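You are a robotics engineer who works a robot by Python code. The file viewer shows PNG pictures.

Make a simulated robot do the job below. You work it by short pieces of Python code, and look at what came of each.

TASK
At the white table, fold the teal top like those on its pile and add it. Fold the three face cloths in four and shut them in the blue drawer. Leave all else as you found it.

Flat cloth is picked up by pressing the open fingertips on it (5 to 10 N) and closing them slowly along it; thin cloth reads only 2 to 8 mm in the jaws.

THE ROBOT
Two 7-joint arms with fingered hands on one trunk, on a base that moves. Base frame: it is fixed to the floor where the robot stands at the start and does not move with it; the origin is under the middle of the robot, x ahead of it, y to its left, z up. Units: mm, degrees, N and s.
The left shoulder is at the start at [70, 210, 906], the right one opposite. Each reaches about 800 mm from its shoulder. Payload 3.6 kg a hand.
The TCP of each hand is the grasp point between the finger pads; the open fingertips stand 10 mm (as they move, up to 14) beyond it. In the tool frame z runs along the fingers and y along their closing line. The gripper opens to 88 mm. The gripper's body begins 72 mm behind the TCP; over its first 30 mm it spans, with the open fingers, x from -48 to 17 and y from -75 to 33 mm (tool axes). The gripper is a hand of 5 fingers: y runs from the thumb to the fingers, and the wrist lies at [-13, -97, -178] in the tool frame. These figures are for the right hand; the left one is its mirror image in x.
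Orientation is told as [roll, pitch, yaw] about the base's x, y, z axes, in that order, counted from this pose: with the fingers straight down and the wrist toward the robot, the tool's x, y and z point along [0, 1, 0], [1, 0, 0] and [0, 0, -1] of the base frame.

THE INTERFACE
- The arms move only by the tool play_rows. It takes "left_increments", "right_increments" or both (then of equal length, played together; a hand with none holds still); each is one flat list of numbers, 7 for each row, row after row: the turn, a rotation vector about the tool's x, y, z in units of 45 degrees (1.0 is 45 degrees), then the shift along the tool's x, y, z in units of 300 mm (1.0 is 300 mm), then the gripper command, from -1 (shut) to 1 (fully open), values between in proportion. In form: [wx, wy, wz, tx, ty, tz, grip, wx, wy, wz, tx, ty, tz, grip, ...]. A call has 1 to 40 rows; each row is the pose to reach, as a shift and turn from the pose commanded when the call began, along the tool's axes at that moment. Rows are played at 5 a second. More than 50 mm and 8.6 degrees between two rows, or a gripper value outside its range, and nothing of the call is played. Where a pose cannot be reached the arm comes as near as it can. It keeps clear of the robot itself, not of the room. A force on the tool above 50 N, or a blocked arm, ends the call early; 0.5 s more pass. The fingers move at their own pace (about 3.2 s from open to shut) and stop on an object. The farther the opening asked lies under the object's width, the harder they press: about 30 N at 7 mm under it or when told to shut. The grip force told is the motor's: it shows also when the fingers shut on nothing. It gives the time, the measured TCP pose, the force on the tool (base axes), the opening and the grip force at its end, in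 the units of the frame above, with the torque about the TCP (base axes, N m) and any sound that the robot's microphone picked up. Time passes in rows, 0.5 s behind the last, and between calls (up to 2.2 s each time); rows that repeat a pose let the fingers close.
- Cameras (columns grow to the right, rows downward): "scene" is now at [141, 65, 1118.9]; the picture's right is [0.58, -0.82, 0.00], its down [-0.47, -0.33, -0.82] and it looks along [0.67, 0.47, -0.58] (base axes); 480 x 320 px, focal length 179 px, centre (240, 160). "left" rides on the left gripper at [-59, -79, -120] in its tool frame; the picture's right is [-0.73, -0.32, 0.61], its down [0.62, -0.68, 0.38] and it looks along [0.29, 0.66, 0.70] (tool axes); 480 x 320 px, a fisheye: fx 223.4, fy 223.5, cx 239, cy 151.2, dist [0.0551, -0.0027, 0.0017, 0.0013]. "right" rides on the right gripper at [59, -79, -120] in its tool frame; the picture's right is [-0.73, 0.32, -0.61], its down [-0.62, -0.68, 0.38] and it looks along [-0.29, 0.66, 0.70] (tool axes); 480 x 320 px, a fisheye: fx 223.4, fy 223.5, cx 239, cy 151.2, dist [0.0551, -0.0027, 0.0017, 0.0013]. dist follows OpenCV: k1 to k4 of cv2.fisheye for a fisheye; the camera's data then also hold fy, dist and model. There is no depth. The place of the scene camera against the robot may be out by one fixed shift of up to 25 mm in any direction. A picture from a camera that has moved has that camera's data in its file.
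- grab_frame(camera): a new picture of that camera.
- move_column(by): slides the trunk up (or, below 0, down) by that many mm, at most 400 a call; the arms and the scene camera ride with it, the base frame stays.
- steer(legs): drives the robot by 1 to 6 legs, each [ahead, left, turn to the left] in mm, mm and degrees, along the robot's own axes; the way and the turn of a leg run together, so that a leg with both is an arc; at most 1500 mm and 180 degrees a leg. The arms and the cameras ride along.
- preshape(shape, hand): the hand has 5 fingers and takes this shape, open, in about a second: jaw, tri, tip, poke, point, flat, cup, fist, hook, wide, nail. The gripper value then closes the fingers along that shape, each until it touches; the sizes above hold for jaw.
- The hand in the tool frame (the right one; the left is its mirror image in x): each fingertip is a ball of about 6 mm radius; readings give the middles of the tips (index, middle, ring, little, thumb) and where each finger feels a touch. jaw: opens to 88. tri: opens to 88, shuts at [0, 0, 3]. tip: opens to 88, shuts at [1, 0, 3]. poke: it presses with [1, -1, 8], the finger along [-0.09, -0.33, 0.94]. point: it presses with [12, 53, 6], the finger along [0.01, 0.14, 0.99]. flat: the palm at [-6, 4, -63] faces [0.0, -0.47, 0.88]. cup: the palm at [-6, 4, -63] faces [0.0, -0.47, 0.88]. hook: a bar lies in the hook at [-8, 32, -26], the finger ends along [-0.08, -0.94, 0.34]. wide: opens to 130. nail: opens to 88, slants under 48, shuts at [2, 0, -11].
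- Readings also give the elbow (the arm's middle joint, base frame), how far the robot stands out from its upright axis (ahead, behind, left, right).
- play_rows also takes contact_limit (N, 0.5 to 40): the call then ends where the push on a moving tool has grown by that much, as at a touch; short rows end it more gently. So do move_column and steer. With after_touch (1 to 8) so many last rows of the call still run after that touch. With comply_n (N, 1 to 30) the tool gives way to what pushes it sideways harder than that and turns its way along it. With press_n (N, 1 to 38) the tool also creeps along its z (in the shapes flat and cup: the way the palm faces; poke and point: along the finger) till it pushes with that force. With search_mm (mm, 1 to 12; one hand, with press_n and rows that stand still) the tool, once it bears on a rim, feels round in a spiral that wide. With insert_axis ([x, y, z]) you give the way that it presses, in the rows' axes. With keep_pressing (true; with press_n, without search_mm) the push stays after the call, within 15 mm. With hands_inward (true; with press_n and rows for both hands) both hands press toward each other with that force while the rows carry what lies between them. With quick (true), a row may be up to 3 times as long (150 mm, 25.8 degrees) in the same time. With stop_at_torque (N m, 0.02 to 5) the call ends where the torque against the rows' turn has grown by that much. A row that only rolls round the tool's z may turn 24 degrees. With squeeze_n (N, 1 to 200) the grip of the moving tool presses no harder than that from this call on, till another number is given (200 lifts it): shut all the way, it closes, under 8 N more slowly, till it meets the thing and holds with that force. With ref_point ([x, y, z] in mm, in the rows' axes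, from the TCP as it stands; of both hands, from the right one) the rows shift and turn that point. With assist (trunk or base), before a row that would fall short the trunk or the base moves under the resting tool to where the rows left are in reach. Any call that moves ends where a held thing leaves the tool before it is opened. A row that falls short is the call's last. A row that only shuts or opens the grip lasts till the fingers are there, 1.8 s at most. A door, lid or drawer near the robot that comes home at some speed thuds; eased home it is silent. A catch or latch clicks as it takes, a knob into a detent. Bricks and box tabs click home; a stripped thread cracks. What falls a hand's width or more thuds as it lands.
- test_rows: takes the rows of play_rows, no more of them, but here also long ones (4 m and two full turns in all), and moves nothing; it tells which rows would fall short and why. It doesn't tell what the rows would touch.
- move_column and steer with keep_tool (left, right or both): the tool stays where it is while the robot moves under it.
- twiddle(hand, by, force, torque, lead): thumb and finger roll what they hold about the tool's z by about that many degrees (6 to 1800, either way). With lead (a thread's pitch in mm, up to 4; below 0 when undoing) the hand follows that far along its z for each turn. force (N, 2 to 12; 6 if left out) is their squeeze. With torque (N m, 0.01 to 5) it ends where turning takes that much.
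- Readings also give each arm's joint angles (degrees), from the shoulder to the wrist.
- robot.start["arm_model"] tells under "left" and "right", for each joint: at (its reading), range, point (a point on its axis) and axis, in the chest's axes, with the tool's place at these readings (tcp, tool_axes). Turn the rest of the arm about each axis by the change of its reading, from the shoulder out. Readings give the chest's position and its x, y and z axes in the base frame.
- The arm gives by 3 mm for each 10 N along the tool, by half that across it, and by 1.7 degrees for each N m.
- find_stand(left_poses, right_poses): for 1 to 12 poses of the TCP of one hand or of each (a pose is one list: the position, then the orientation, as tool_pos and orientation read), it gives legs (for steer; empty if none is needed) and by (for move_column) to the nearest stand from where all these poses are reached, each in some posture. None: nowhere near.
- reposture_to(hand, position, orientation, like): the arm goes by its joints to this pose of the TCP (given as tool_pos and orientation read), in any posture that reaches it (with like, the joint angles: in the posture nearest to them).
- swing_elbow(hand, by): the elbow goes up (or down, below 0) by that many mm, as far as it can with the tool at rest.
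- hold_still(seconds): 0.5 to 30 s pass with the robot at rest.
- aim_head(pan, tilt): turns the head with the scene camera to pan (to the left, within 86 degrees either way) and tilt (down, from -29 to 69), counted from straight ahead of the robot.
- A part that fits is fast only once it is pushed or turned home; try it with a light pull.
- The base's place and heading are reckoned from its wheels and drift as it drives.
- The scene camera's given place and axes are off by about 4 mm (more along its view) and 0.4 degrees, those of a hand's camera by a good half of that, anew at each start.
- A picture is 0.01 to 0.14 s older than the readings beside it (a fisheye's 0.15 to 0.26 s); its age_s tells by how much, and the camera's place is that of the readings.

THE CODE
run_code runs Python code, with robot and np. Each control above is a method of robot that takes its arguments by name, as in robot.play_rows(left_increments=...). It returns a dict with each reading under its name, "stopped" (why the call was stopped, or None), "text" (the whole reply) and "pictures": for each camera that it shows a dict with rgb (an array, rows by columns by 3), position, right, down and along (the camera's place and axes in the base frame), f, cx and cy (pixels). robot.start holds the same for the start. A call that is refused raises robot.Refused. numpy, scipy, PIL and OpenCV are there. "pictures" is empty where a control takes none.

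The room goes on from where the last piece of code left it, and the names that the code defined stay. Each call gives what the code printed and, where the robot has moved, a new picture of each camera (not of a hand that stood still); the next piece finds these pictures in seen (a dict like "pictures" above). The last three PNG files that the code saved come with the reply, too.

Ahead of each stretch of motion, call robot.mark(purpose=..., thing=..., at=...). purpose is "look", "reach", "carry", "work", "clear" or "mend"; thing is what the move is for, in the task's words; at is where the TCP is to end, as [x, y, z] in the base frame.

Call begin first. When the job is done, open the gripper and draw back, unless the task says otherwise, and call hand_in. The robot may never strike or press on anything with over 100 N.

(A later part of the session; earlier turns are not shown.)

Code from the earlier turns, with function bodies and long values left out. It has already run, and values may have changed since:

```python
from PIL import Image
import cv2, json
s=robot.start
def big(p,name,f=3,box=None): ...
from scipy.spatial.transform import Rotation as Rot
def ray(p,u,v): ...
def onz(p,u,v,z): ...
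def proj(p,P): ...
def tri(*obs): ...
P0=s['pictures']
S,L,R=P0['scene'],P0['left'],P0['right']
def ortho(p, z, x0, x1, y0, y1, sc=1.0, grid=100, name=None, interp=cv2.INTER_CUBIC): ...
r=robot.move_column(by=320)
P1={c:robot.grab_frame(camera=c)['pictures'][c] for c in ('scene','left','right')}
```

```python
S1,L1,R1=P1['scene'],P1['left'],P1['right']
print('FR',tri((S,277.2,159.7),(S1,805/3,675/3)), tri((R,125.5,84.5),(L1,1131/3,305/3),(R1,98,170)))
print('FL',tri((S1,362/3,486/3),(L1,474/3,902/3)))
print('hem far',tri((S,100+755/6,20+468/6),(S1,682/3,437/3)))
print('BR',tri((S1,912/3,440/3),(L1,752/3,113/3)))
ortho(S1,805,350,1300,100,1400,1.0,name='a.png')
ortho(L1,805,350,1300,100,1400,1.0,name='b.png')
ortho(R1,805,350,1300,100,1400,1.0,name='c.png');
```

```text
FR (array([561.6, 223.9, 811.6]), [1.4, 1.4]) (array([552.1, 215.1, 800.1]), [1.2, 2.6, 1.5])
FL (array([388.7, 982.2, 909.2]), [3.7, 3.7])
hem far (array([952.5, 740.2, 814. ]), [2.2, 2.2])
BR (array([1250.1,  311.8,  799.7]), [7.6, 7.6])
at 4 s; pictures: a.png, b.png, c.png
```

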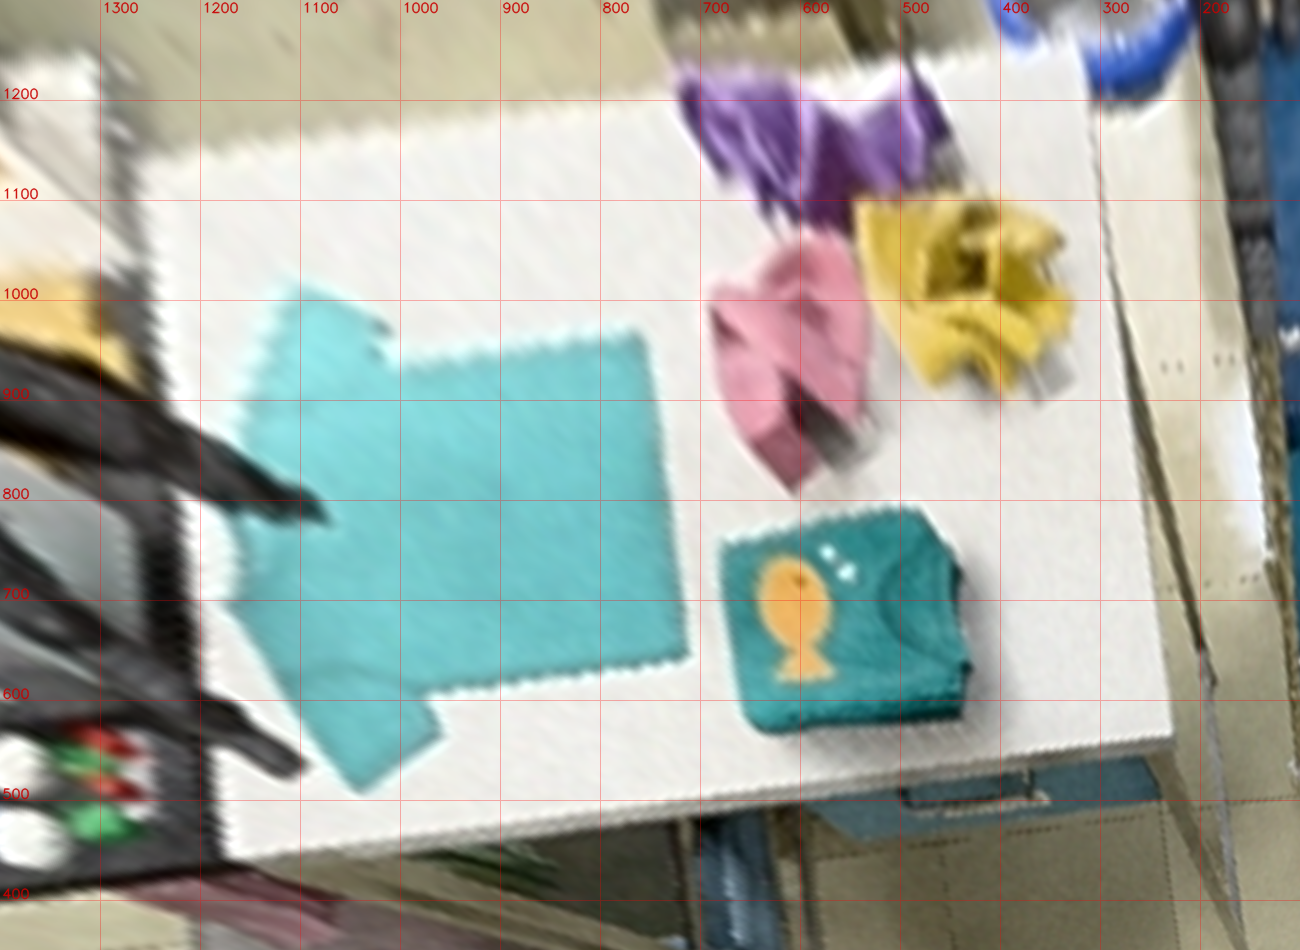

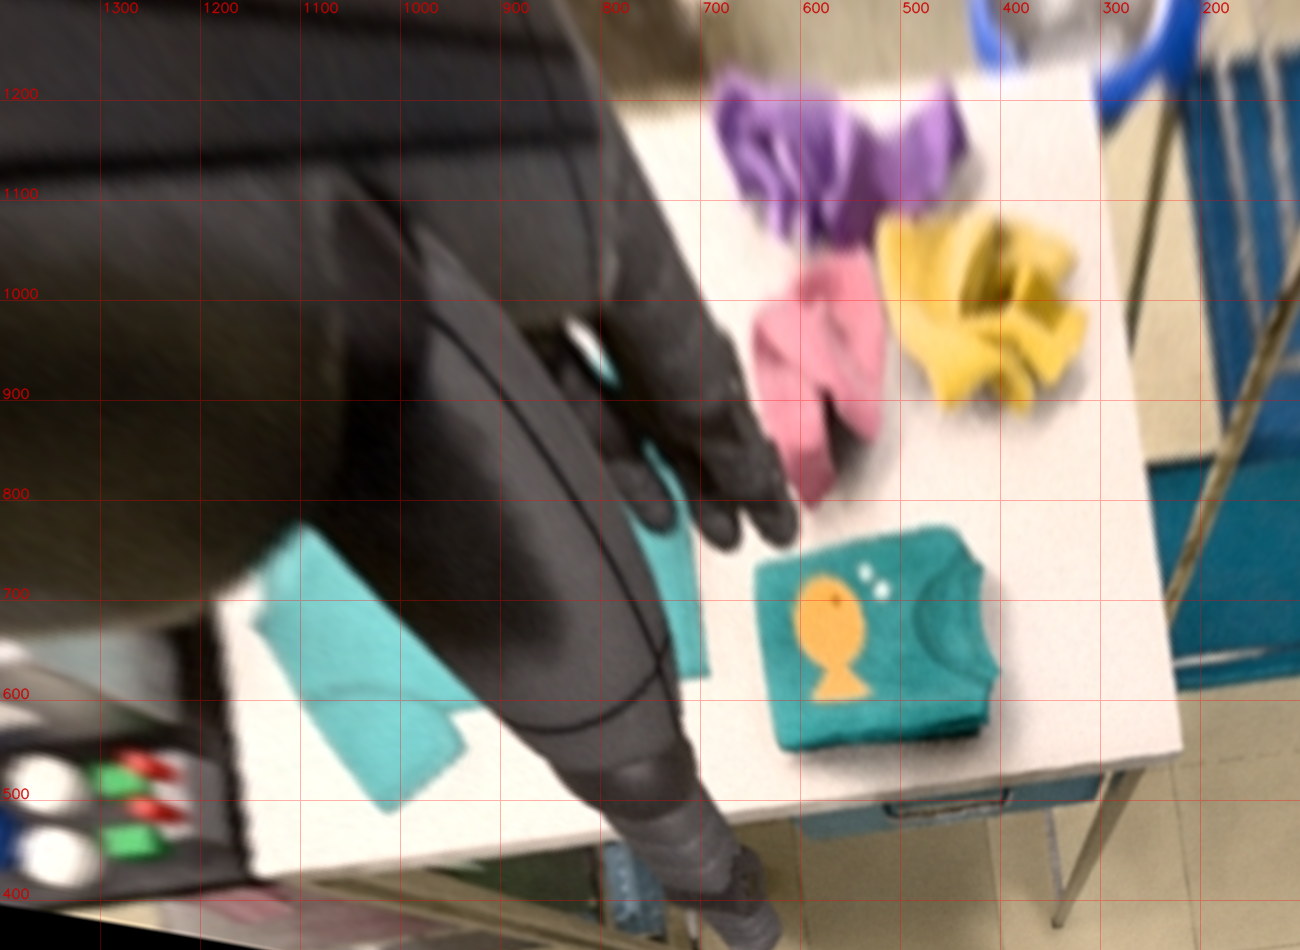

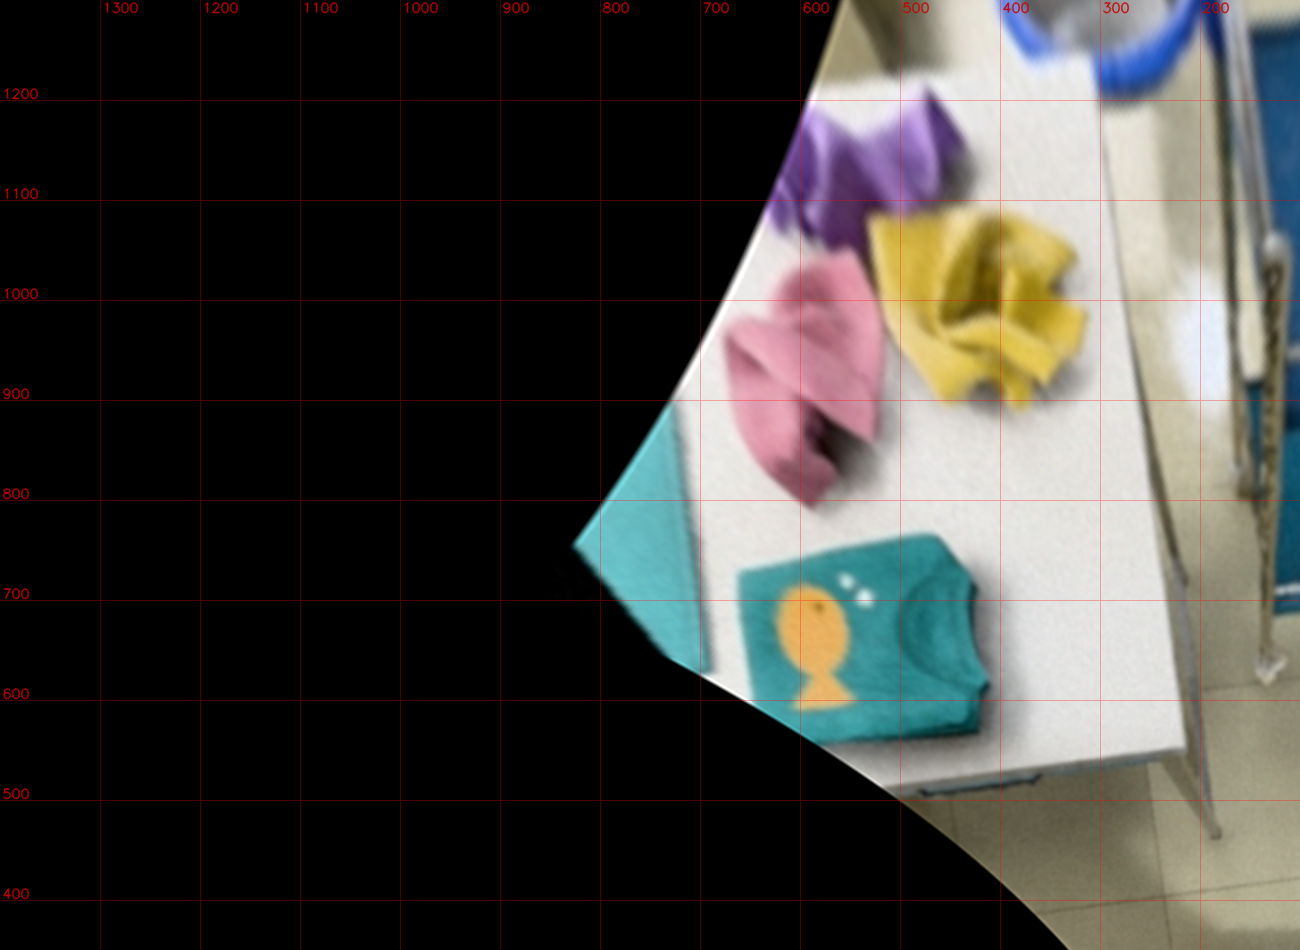

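```python
from scipy.optimize import least_squares
AM=s['arm_model']
R0=np.array([[0,1,0],[1,0,0],[0,0,-1.]]).T
def ori2R(o): return Rot.from_euler('xyz',o,degrees=True).as_matrix()@R0
def R2ori(Rm): return Rot.from_matrix(Rm@R0.T).as_euler('xyz',degrees=True)
def fk(h,q,full=False):
    m=AM[h];Rm=np.eye(3);t=np.zeros(3);pts=[]
    for i in range(7):
        a=np.array(m['axis'][i]);a=a/np.linalg.norm(a);p=np.array(m['point'][i])
        pts.append(Rm@p+t)
        Ri=Rot.from_rotvec(a*np.radians(q[i]-m['at'][i])).as_matrix()
        t=Rm@(p-Ri@p)+t;Rm=Rm@Ri
    P=Rm@np.array(m['tcp'])+t;T=Rm@np.array(m['tool_axes']).T
    return (P,T,np.array(pts)) if full else (P,T)
def ik(h,P,T,q0,w=0.02):
    rg=np.array(AM[h]['range'])
    q0=np.clip(q0,rg[:,0]+2.1,rg[:,1]-2.1)
    def f(q):
        p,t=fk(h,q)
        return np.r_[p-P,Rot.from_matrix(t@T.T).as_rotvec()*200,w*(q-q0)]
    r=least_squares(f,q0,bounds=(rg[:,0]+2,rg[:,1]-2))
    return r.x,np.linalg.norm(r.fun[:3]),np.degrees(np.linalg.norm(r.fun[3:6])/200)
qL=np.array(r['left_joint angles']);qR=np.array(r['right_joint angles'])
for sh in (1100,1160,1226):
  for pit in (0,-20):
    out=[]
    for x in (300,350,450,550,650,700,750,800):
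        q,e,a=ik('left',np.array([x,200,808-sh]),ori2R([0,pit,0]),qL)
        out.append((x,round(e),round(a)))
    print(sh,pit,out)
print(q)
# base outline
for uv in [(1440,570),(1345,660),(1322,690),(1330,750),(1400,860)]:
    print([onz(L1,uv[0]/3,uv[1]/3,z)[:2] for z in (100,200,300)])
print(tri((L1,1318/3,700/3),(L,1362/3,680/3),(R1,53,274),(R,42,283)))
big(R1,'a.png',3)
```

```text
1100 0 [(300, 54, 10), (350, 24, 4), (450, 0, 0), (550, 0, 0), (650, 0, 0), (700, 0, 0), (750, 0, 0), (800, 29, 6)]
1100 -20 [(300, 53, 10), (350, 42, 4), (450, 0, 0), (550, 0, 0), (650, 0, 0), (700, 0, 0), (750, 0, 0), (800, 0, 0)]
1160 0 [(300, 28, 2), (350, 0, 0), (450, 0, 0), (550, 0, 0), (650, 0, 0), (700, 0, 0), (750, 6, 1), (800, 40, 7)]
1160 -20 [(300, 14, 2), (350, 0, 0), (450, 0, 0), (550, 0, 0), (650, 0, 0), (700, 0, 0), (750, 0, 0), (800, 17, 2)]
1226 0 [(300, 0, 0), (350, 0, 0), (450, 0, 0), (550, 0, 0), (650, 0, 0), (700, 0, 0), (750, 23, 4), (800, 60, 9)]
1226 -20 [(300, 0, 0), (350, 0, 0), (450, 0, 0), (550, 0, 0), (650, 0, 0), (700, 0, 0), (750, 0, 0), (800, 43, 3)]
[ 60.4   4.9 -61.9  11.1  20.4  -8.3  41.8]
[array([216.6, -98.8]), array([219.7, -57.2]), array([222.8, -15.6])]
[array([214. , 114.5]), array([217.3, 138.4]), array([220.6, 162.2])]
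[array([201. , 171.6]), array([205.4, 190.7]), array([209.8, 209.8])]
[array([119.8, 214.5]), array([130.9, 230.1]), array([142.1, 245.6])]
[array([-83.2, 215.9]), array([-55.2, 231.4]), array([-27.2, 246.8])]
(array([200.4, 190.6,  98.8]), [9.2, 6.0, 7.6, 7.6])
at 4 s; pictures: a.png
```

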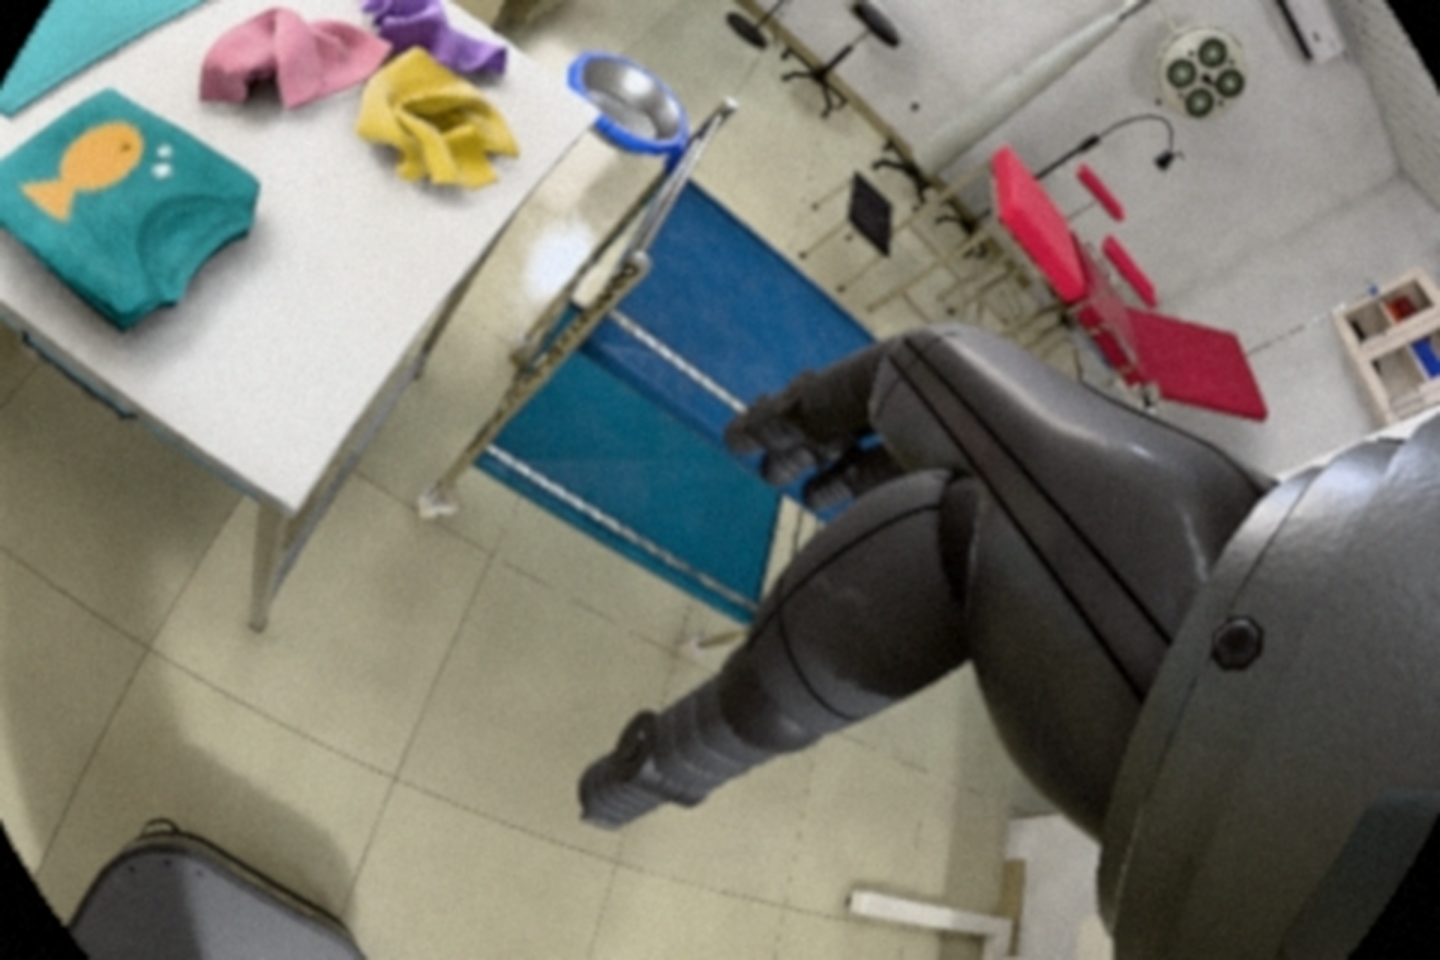

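```python
robot.mark(purpose="reach",thing="teal top",at=[505,1305,1183])
r=robot.steer(legs=[[0,0,7.8],[335,770,0]])
print(r['text'])
r=robot.aim_head(pan=0,tilt=55)
P2={c:robot.grab_frame(camera=c)['pictures'][c] for c in ('scene','left','right')}
big(P2['scene'],'a.png',3)
print({k:v for k,v in P2['scene'].items() if k!='rgb'})
```

```text
time_s: 10.3
left_tool_pos: [519.3, 1292.5, 1183.3]
left_orientation: [-0.1, 0.1, 6.6]
left_wrist_force: [0.4, 0.3, -0.5]
left_moment: [-0.03, 0.01, -0.01]
left_finger_gap: 87.7
left_finger_force: 0.0
left_shape: jaw
left_fingertips: [[-4.7, 49.8, 2.4], [8.6, 49.5, 2.9], [22.8, 50.5, 0.0], [36.2, 48.5, -16.3], [0.9, -49.9, 1.2]]
left_joint angles: [57.3, 125.9, -45.2, 122.7, 111.1, -57.0, 6.1]
left_elbow: [131.0, 1258.0, 1331.0]
right_tool_pos: [695.2, 930.6, 1214.0]
right_orientation: [-0.1, 0.2, 6.5]
right_wrist_force: [-0.1, 0.0, 0.0]
right_moment: [-0.01, -0.01, 0.0]
right_finger_gap: 87.7
right_finger_force: 0.1
right_shape: jaw
right_fingertips: [[5.1, 49.4, 1.7], [-9.3, 50.0, 3.0], [-22.7, 50.2, -0.3], [-36.5, 48.1, -15.7], [-0.1, -49.6, 0.7]]
right_joint angles: [140.3, 3.7, -112.5, 96.8, -78.4, 67.5, -91.8]
right_elbow: [537.0, 625.0, 1455.0]
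trunk travel left (down, up): [-762.0, 178.0]
robot x, y, heading: [239.9, 797.3, 6.6]
stands out: [530.0, 270.0, 550.0, 270.0]
chest position: [241.8, 798.9, 1225.7]
chest axes: [[0.9935, 0.1136, -0.0015], [-0.1136, 0.9935, -0.0022], [0.0013, 0.0024, 1.0]]
head pan, tilt: [35.2, 35.2]
{'position': array([ 378.4,  814.2, 1404.5]), 'right': array([ 0.1, -1. ,  0. ]), 'down': array([-0.8, -0.1, -0.6]), 'along': array([ 0.6,  0.1, -0.8]), 'f': 178.6, 'cx': 240.0, 'cy': 160.0, 'age_s': 0.048}
at 12 s; pictures: scene, right, left, a.png
```

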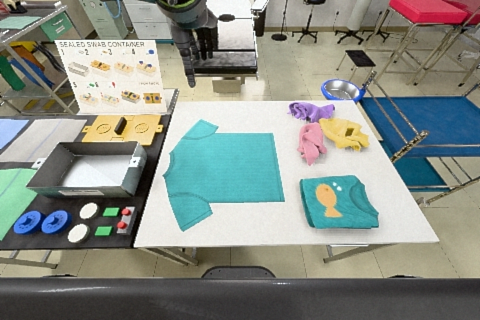

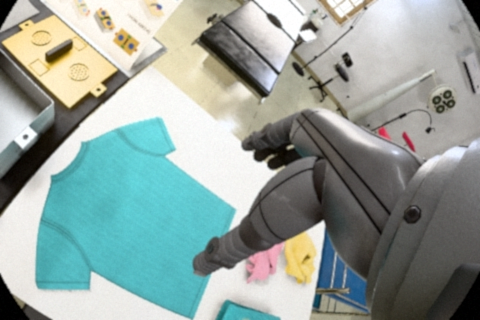

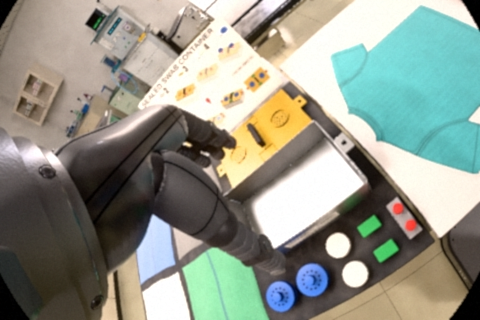

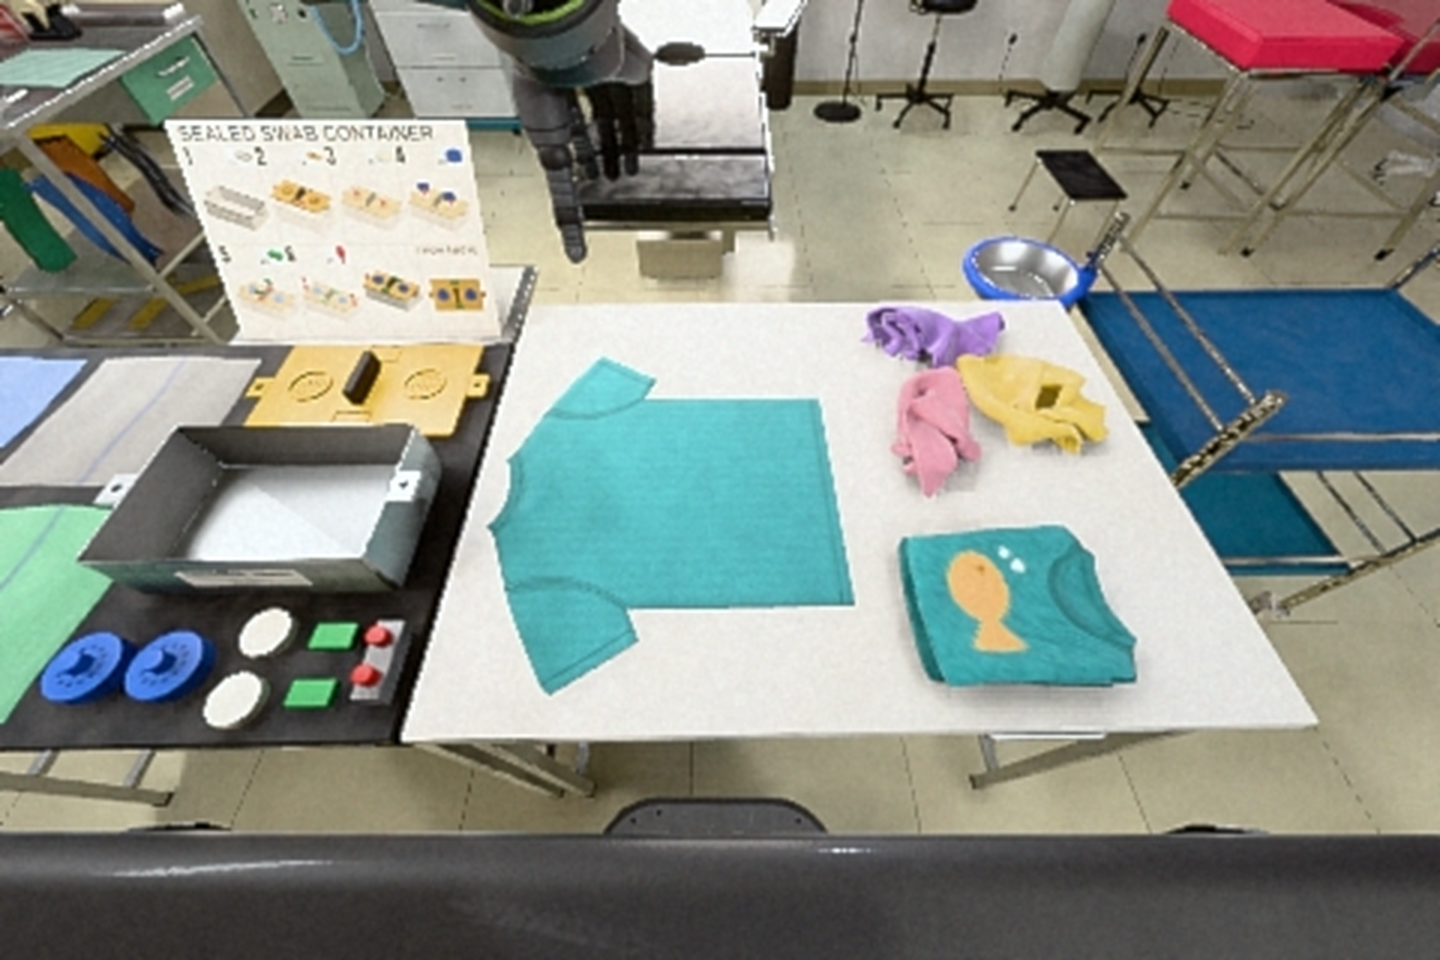

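```python
def snap(c,n=6):
    ps=[robot.grab_frame(camera=c)['pictures'][c] for _ in range(n)]
    p=dict(ps[-1]);p['rgb']=np.mean([q['rgb'].astype(np.float32) for q in ps],0).round().astype(np.uint8)
    return p
P2={c:snap(c) for c in ('scene','left','right')}
S2,L2,R2=P2['scene'],P2['left'],P2['right']
def zoom(p,name,box,f):
    x0,y0,x1,y1=box
    im=cv2.resize(p['rgb'][y0:y1,x0:x1],None,fx=f,fy=f,interpolation=cv2.INTER_CUBIC)
    for x in range((x0+19)//20*20,x1,20):
        c=int((x-x0+.5)*f);cv2.line(im,(c,0),(c,8),(255,0,0),1);cv2.putText(im,str(x),(c+2,18),0,.4,(255,0,0),1,cv2.LINE_AA)
    for y in range((y0+19)//20*20,y1,20):
        c=int((y-y0+.5)*f);cv2.line(im,(0,c),(8,c),(255,0,0),1);cv2.putText(im,str(y),(10,c+4),0,.4,(255,0,0),1,cv2.LINE_AA)
    if name: Image.fromarray(im).save(name)
    return im
zoom(S2,'a.png',(120,90,450,260),5);zoom(R2,'b.png',(0,50,340,320),4);zoom(L2,'c.png',(280,0,480,260),4);
```

```text
at 12 s; pictures: a.png, b.png, c.png
```

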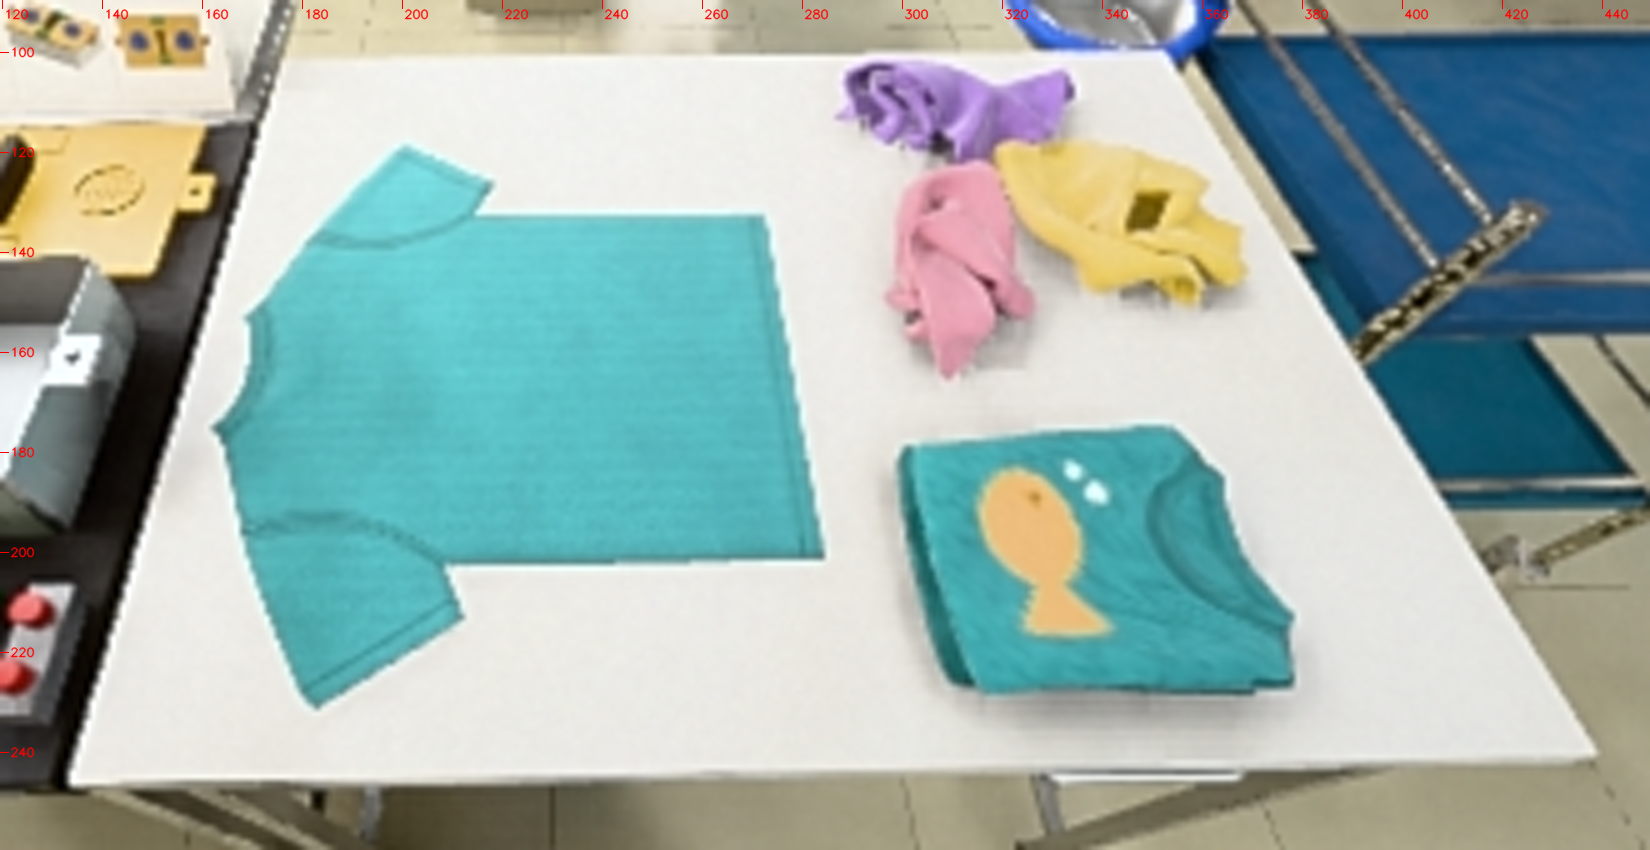

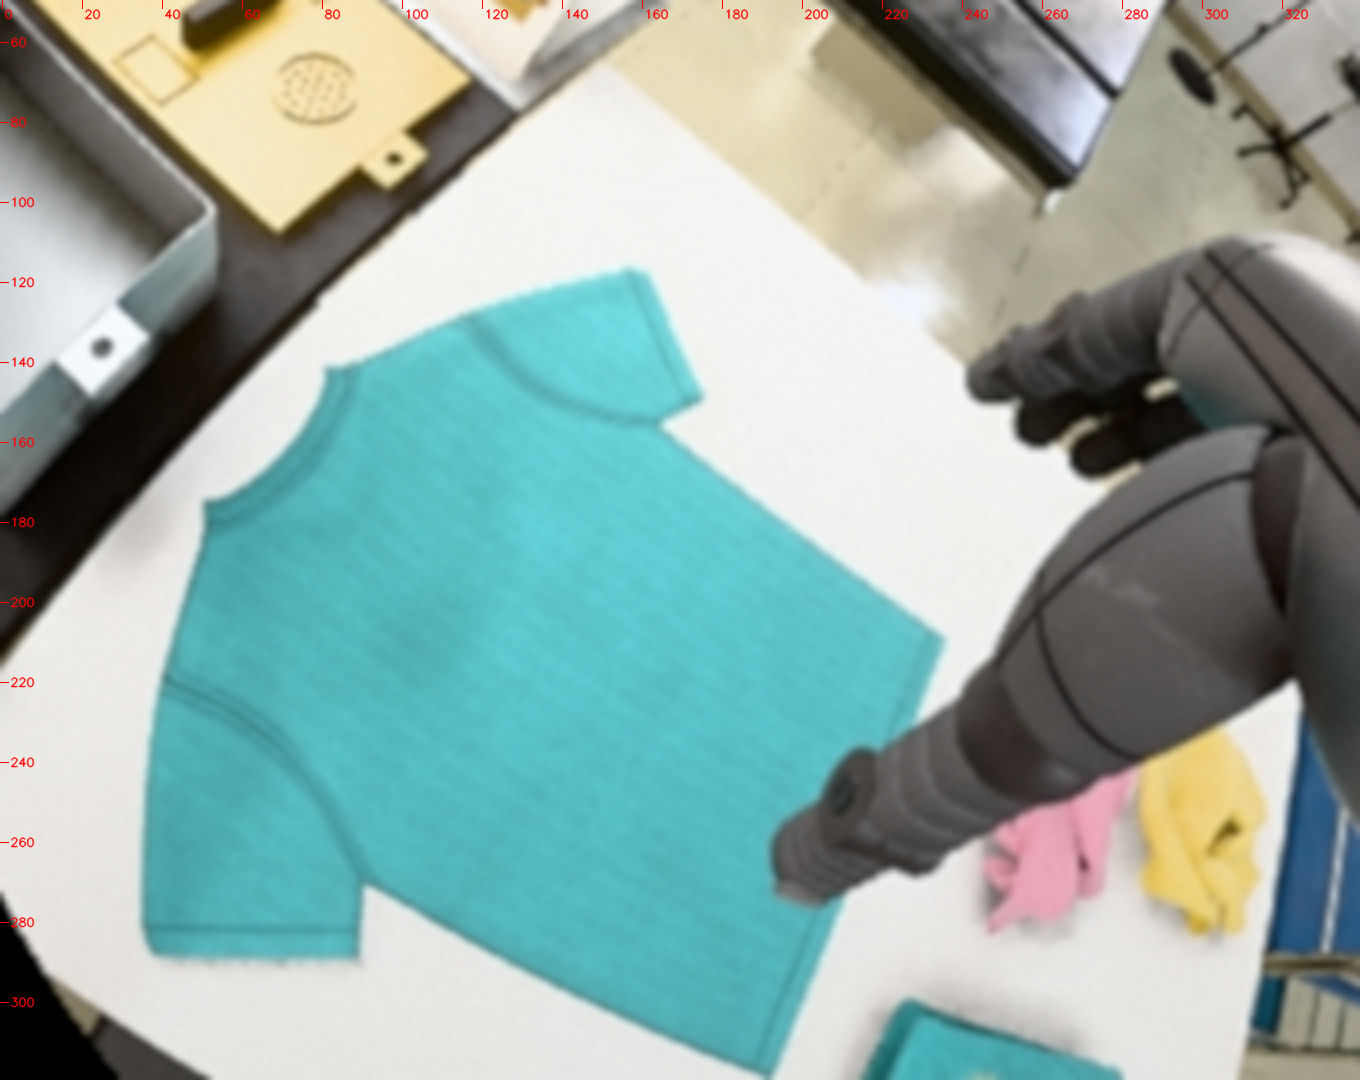

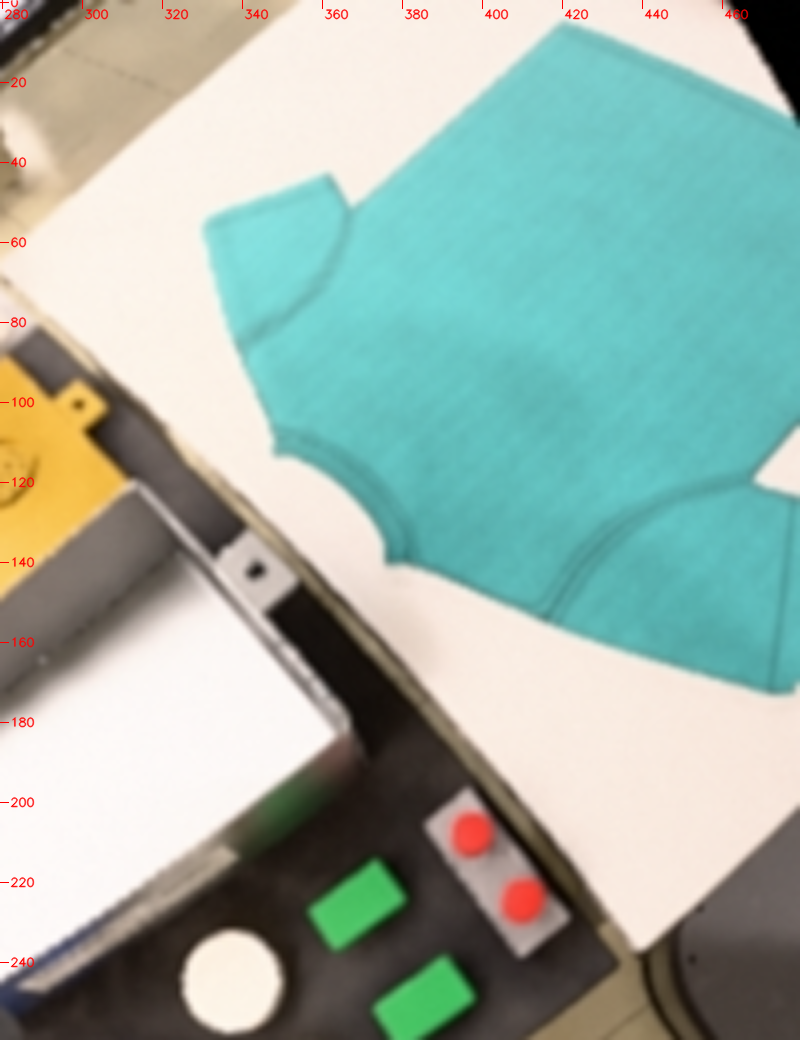

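```python
def px(box,f,x,y): return (box[0]+x/f-.5,box[1]+y/f-.5)
a=lambda x,y:px((120,90),5,x,y); b=lambda x,y:px((0,50),4,x,y); c=lambda x,y:px((280,0),4,x,y)
F={'neckN':(a(212,428),b(203,502),c(386,564)),
   'neckF':(a(245,317),b(326,367),c(274,455)),
   'slvF_out':(a(405,144),b(640,266),c(203,222)),
   'slvF_in':(a(495,184),b(704,398),c(330,174)),
   'pitF':(a(475,215),b(662,426),c(352,209)),
   'hemF':(a(764,214),b(945,638),c(563,21)),
   'pitN':(a(447,565),b(364,882),c(753,484)),
   'shN':(a(245,532),b(162,682),c(550,621))}
X={}
for k,(p,q,w) in F.items():
    X[k],e=tri((R2,*q),(L2,*w));print(k,X[k],e,onz(S2,*p,X[k][2]))
# head frame fit: shift + small rotation
def corr(p,d):
    p=dict(p);Rm=np.array([p['right'],p['down'],p['along']]).T
    Rn=Rm@Rot.from_rotvec(np.radians(d[3:6])).as_matrix()
    p['position']=np.array(p['position'])+Rot.from_euler('z',p.get('hd',6.55),degrees=True).apply(d[:3])
    p['right'],p['down'],p['along']=Rn.T
    return p
def f(d):
    p=corr(S2,d)
    return np.r_[np.concatenate([proj(p,X[k])-np.array(F[k][0]) for k in F])/0.4,d[:3]/15,d[3:]/0.3]
o=least_squares(f,np.zeros(6));print(o.x.round(2).tolist(),o.fun)
```

```text
neckN [ 675.3 1137.8  803. ] [1.1, 1.1] [ 691.9 1153.3  803. ]
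neckF [ 782.1 1151.3  803.2] [1.3, 1.3] [ 799.3 1164.5  803.2]
slvF_out [ 998.7 1072.1  805.6] [1.8, 1.8] [1021.  1080.   805.6]
slvF_in [957.7 972.5 806.5] [1.0, 1.0] [975.9 982.4 806.5]
pitF [924.3 980.  796.3] [0.8, 0.8] [943.9 996.4 796.3]
hemF [949.5 723.1 806.4] [1.5, 1.5] [965.9 730.2 806.4]
pitN [586.4 937.3 802.1] [2.4, 2.4] [603.5 948.9 802.1]
shN [ 592.5 1083.   804.2] [1.8, 1.8] [ 610.7 1097.9  804.2]
[-15.31, -8.82, -6.89, 0.11, -0.03, -0.27] [ 1.  -0.7 -0.  -0.9 -2.2  0.5 -0.4 -0.6  2.7  0.4 -0.8 -0.7 -0.7  0.7  0.2  1.  -1.  -0.6 -0.5  0.4 -0.1 -0.9]
at 12 s; pictures: none, as the robot has not moved
```

```python
DS=o.x.copy();ZT=800.
STATE={'r':r}
def scene(n=6):
    p=snap('scene',n);p['hd']=STATE['r']['robot x, y, heading'][2];return corr(p,DS)
S2c=scene()
FLc=onz(S2c,*a(68,785),ZT);FRc=onz(S2c,*a(1597,757),ZT);BLc=onz(S2c,*a(290,57),ZT);BRc=onz(S2c,*a(1172,54),ZT)
print(FLc,FRc,BLc,BRc,np.linalg.norm(FLc-FRc),np.linalg.norm(BLc-BRc),np.linalg.norm(BLc-FLc),np.linalg.norm(BRc-FRc))
d=FLc-FRc;yaw=np.degrees(np.arctan2(-d[0],d[1]));d=BLc-BRc;print(yaw,np.degrees(np.arctan2(-d[0],d[1])))
TF={'o':np.array([FRc[0],FRc[1],0.]),'yaw':yaw}
def RT(): return Rot.from_euler('z',TF['yaw'],degrees=True).as_matrix()
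def T2W(p): return np.asarray(p,float)@RT().T+TF['o']
def W2T(p): return (np.asarray(p,float)-TF['o'])@RT()
def camT(p):
    p=dict(p);p['position']=W2T(p['position'])
    for k in('right','down','along'):p[k]=np.array(p[k])@RT()
    return p
ST=camT(S2c)
for k,v in {'hemN':a(825,559),'hemF':a(764,214),'pitN':a(447,565),'pitF':a(475,215),'slvN_in':a(465,617),'slvN_out':a(313,711),'slvF_in':a(495,184),'slvF_out':a(405,144),'shN':a(245,532),'shF':a(308,238),'neckN':a(212,428),'neckF':a(245,317)}.items(): print(k,onz(ST,*v,804))
print('base',W2T([*r['robot x, y, heading'][:2],0]),W2T(r['chest position']))
ortho(ST,804,-50,750,-50,1100,1.3,grid=50,name='a.png');
print('dot', tri((S2c,*a(1096,492)),(corr(dict(S1,hd=0),DS),688/3,523/3)), tri((L1,787/3,409/3),(R1,163/3,170/3)))
```

```text
[ 423.4 1135.8  800. ] [549.7 199.  800. ] [1124.2 1224.8  800. ] [1244.1  288.1  800. ] 945.3266657280454 944.3276635990735 706.3761084761612 700.18571031846
7.672874626134462 7.297696543232976
hemN [135.4 461.7 804. ]
hemF [466.8 464.1 804. ]
pitN [135.2 725.6 804. ]
pitF [469.1 727.7 804. ]
slvN_in [ 98.4 710.5 804. ]
slvN_out [ 39.7 802.4 804. ]
slvF_in [508.7 711.6 804. ]
slvF_out [564.7 801.7 804. ]
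shN [162.1 871.1 804. ]
shF [443.  874.7 804. ]
neckN [248.1 914.4 804. ]
neckF [354.9 911.9 804. ]
base [-227.2  634.4    0. ] [-225.1  635.2 1225.7]
dot (array([668.4, 503. , 851.1]), [2.8, 2.8]) (array([686.4, 512.7, 829.6]), [1.7, 1.7])
at 12 s; pictures: a.png
```

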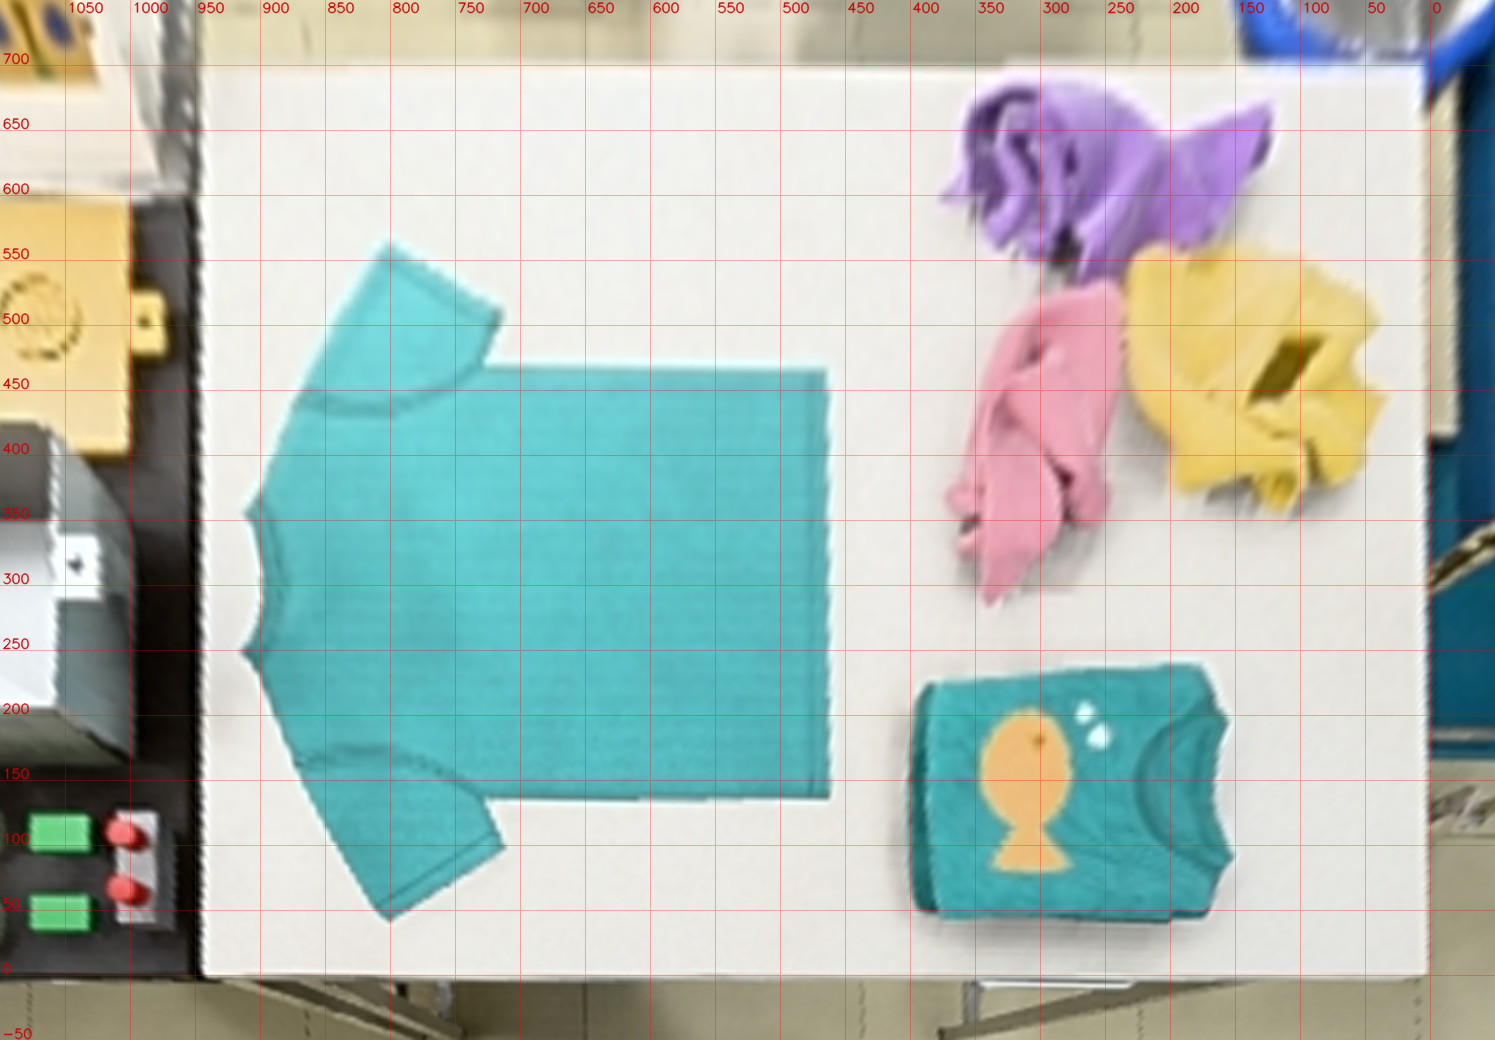

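```python
from scipy.spatial.transform import Slerp
GR={'left':1.,'right':1.}
def g_of(mm): return float(np.clip(mm/44.-1,-1,1))
def upd(r):
    if 'left_tool_pos' in r: STATE['r']=r
    return r
def cur(h):
    r=STATE['r'];return W2T(r[h+'_tool_pos']),RT().T@ori2R(r[h+'_orientation'])
def O(yaw=0,pitch=0,roll=0):  # pitch/roll about the yawed hand's own horizontal axes
    return Rot.from_euler('xyz',[roll,pitch,yaw],degrees=True).as_matrix()@R0
def Ow(yaw=0,tv=0,tu=0):      # yaw, then lean about the table's v and u axes
    return Rot.from_euler('zyx',[yaw,tv,tu],degrees=True).as_matrix()@R0
def rows_of(h,seq,ref=None):
    p0,r0=ref if ref is not None else cur(h);out=[]
    for p,Rm,g in seq:
        out+=list(Rot.from_matrix(r0.T@Rm).as_rotvec()/np.radians(45))+list(r0.T@(np.asarray(p)-p0)/300)+[float(g)]
    return [float(x) for x in out]
def show(r,hs=('left','right')):
    if r.get('stopped'): print('STOPPED:',r['stopped'])
    for h in hs:
        p,Rm=cur(h)
        print(h[0],p,R2ori(Rm),'F',np.array(r[h+'_wrist_force'])@RT(),'gap',r[h+'_finger_gap'],r[h+'_finger_force'],'q',np.round(r[h+'_joint angles']).astype(int).tolist())
    ex=[l for l in r['text'].split('\n') if not any(l.startswith(k) for k in ('time_s','left_tool','left_ori','left_wrist','left_mom','left_finger_','left_shape','left_fingertips','left_joint','left_elbow','right_tool','right_ori','right_wrist','right_mom','right_finger_','right_shape','right_fingertips','right_joint','right_elbow','trunk','robot x','stands','chest','head'))]
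    print('t',r['time_s'],'chest z',r['chest position'][2],' | '.join(ex))
def chestT():
    r=STATE['r'];return W2T(r['chest position']),RT().T@np.array(r['chest axes']).T
def ikT(h,p,Rm,q0=None,dz=0,w=0.02):
    c,A=chestT();c=c+[0,0,dz]
    if q0 is None:q0=np.array(STATE['r'][h+'_joint angles'])
    return ik(h,A.T@(np.asarray(p,float)-c),A.T@Rm,np.array(q0,float),w)
def swivel(h,p,Rm,dz=0,n=40):
    rng=np.random.default_rng(0);rg=np.array(AM[h]['range']);res=[]
    c,A=chestT()
    for i in range(n):
        q,e,an=ikT(h,p,Rm,rng.uniform(rg[:,0],rg[:,1]),dz,0.001)
        if e<1 and an<1:
            el=A@fk(h,q,True)[2][3]+c+[0,0,dz];res.append((el[2],el,q,np.min(np.r_[q-rg[:,0],rg[:,1]-q])))
    for z,el,q,m in sorted(res,key=lambda x:x[0]): print(el.round(),q.round(),round(m))
print('L');swivel('left',[300,780,815],O(0),dz=-40,n=24)
print('R');swivel('right',[300,490,815],O(0),dz=-40,n=24)
print(cur('left'),cur('right'))
```

```text
L
[-71. 803. 891.] [ 10.  -7.  -2. 106.  -8. -79.   1.] 2
[-39. 937. 915.] [ 17.  21. -27. 106.   8. -79.  32.] 2
[-39. 937. 915.] [ 17.  21. -27. 106.   8. -79.  32.] 2
[-39. 937. 915.] [ 17.  21. -27. 106.   8. -79.  32.] 2
[   1. 1004.  973.] [  31.   36.  -50.  106. -162.   74. -127.] 2
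[  27. 1025. 1014.] [ 43.  42. -66. 106.  23. -70.  64.] 11
[  27. 1025. 1014.] [  43.   42.  -66.  106. -157.   70. -116.] 7
[  60. 1035. 1073.] [  62.   45.  -90.  106. -152.   64. -102.] 12
[  87. 1027. 1124.] [  78.   43. -111.  106. -150.   58.  -90.] 14
[ 111. 1003. 1175.] [  92.   37. -130.  106.   32.  -51.  104.] 17
[ 129.  964. 1218.] [ 101.   28. -145.  106.   31.  -45.  119.] 2
R
[-70. 445. 892.] [ 12.  -4.  -8. 104.  -6. -79.   6.] 2
[-74. 509. 903.] [ 11. -17.   3. 104. -14. -77.  -8.] 4
[-44. 343. 912.] [ 18.  17. -27. 104.   6. -79.  29.] 2
[-44. 343. 912.] [ 18.  17. -27. 104.   6. -79.  29.] 2
[ -1. 268. 972.] [  34.   34.  -52.  104. -162.   74. -128.] 2
[  22.  248. 1009.] [ 44.  39. -66. 104.  22. -71.  62.] 10
[  24.  247. 1012.] [  45.   39.  -68.  104. -157.   70. -117.] 7
[  58.  236. 1074.] [  63.   41.  -92.  104. -152.   64. -102.] 12
[  83.  244. 1122.] [  78.   39. -111.  104. -149.   58.  -91.] 15
[ 107.  270. 1176.] [  92.   33. -130.  104.   33.  -50.  104.] 17
[ 124.  310. 1220.] [ 101.   23. -145.  104.   32.  -43.  119.] 2
(array([ 115.7, 1087.3, 1183.6]), array([[ 0.,  1., -0.],
       [ 1., -0., -0.],
       [-0., -0., -1.]])) (array([ 241.8,  705.1, 1214.2]), array([[ 0.,  1., -0.],
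       [ 1., -0., -0.],
       [-0., -0., -1.]]))
at 12 s; pictures: none, as the robot has not moved
```

```python
def lin(a,b,n,ease=False):
    (p0,r0,g0),(p1,r1,g1)=a,b
    sl=Slerp([0,1],Rot.from_matrix([r0,r1]));ts=np.arange(1,n+1)/n
    if ease: ts=ts*ts*(3-2*ts)
    return [(np.asarray(p0)*(1-t)+np.asarray(p1)*t,sl(t).as_matrix(),g0*(1-t)+g1*t) for t in ts]
def st(h): return (*cur(h),GR[h])
t=robot.test_rows(left_increments=rows_of('left',[([450,800,950],O(0),0),([510,785,900],O(0),0),([510,785,808],O(0),0),([270,785,815],O(0,-25),0),([85,785,808],O(0),0)]))
print(t['text'])
for dz in (0,-40,-70,-100):
    print(dz,[ (u,np.round(ikT('left',[u,785,808],O(0),[60,45,-90,100,28,-64,78],dz)[1:]).tolist()) for u in (70,90,110,490,510,530)])
```

```text
left hand would fall short: row 3 (row 3: the arm is stretched; short by 35.0 mm and 0.0 degrees; another posture of the arm reaches the last pose; with assist the robot looks for a place from which the rows are in reach)
left fingertips at the last pose, as now bent (base frame): [[578.0, 989.0, 807.0], [577.0, 1003.0, 806.0], [575.0, 1017.0, 809.0], [571.0, 1029.0, 825.0], [479.0, 981.0, 807.0]]
0 [(70, [0.0, 0.0]), (90, [0.0, 0.0]), (110, [0.0, 0.0]), (490, [0.0, 0.0]), (510, [11.0, 2.0]), (530, [25.0, 4.0])]
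-40 [(70, [10.0, 0.0]), (90, [3.0, 2.0]), (110, [0.0, 0.0]), (490, [0.0, 0.0]), (510, [0.0, 0.0]), (530, [14.0, 2.0])]
-70 [(70, [32.0, 4.0]), (90, [20.0, 2.0]), (110, [8.0, 1.0]), (490, [0.0, 0.0]), (510, [0.0, 0.0]), (530, [7.0, 1.0])]
-100 [(70, [48.0, 7.0]), (90, [36.0, 5.0]), (110, [24.0, 3.0]), (490, [0.0, 0.0]), (510, [0.0, 0.0]), (530, [2.0, 0.0])]
at 12 s; pictures: scene
```

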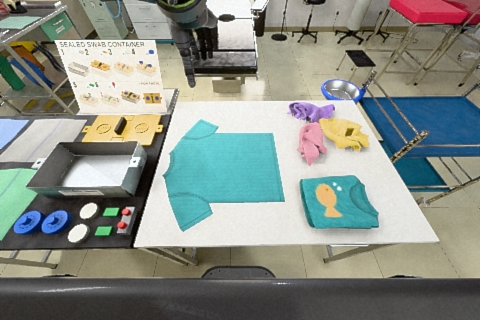

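```python
def poseW(p,Rm): return [*map(float,T2W(p)),*map(float,R2ori(RT()@Rm))]
for u in (505,520):
  t=robot.find_stand(left_poses=[poseW([u,795,805],O(0)),poseW([250,795,815],O(0,-25))],right_poses=[poseW([445,485,805],O(0)),poseW([320,485,815],O(0,-25))])
  print(t['text'])
t=robot.find_stand(left_poses=[poseW([520,795,805],O(0)),poseW([90,795,805],O(0))],right_poses=[poseW([445,485,805],O(0)),poseW([150,485,805],O(0))])
print(t['text'])
```

```text
legs: [[150.0, 0.0, 0.0]]
by: 0.0
legs: [[150.0, 0.0, 0.0]]
by: 0.0
legs: [[150.0, 0.0, 0.0]]
by: 0.0
at 12 s; pictures: scene
```

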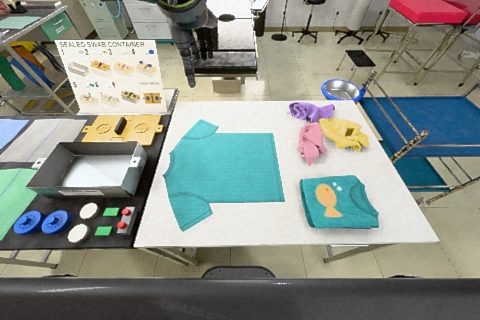

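```python
robot.mark(purpose="reach",thing="teal top",at=T2W([440,490,900]).tolist())
upd(robot.steer(legs=[[45,0,0]]))
upd(robot.move_column(by=-40))
pw=poseW([440,490,900],O(0))
r=upd(robot.reposture_to(hand='right',position=pw[:3],orientation=pw[3:],like=[75,35,-95,85,25,-55,85]))
show(r);print(r['robot x, y, heading'],r['right_elbow'])
t=robot.test_rows(left_increments=rows_of('left',[([450,800,980],O(0),0),([515,795,880],O(0),0),([515,795,805],O(0),0),([250,795,815],O(0,-25),0)]))
print(t['text'])
```

```text
l [ 160.1 1086.  1143.7] [-0.1  0.1 -1.1] F [ 0.7  0.  -0.4] gap 87.7 0.0 q [57, 126, -45, 123, 111, -57, 6]
r [440.1 490.8 899.8] [-0.1  0.2  0.1] F [ 0.4 -0.3  0. ] gap 87.8 0.0 q [79, 34, -94, 87, 48, -60, 65]
t 18.5 chest z 1185.8 
[282.4, 804.7, 6.4] [658.0, 483.0, 1134.0]
every row is in reach
left fingertips at the last pose, as now bent (base frame): [[736.0, 1021.0, 835.0], [736.0, 1035.0, 834.0], [733.0, 1048.0, 837.0], [722.0, 1060.0, 851.0], [646.0, 1014.0, 794.0]]
at 18 s; pictures: scene, right, left
```

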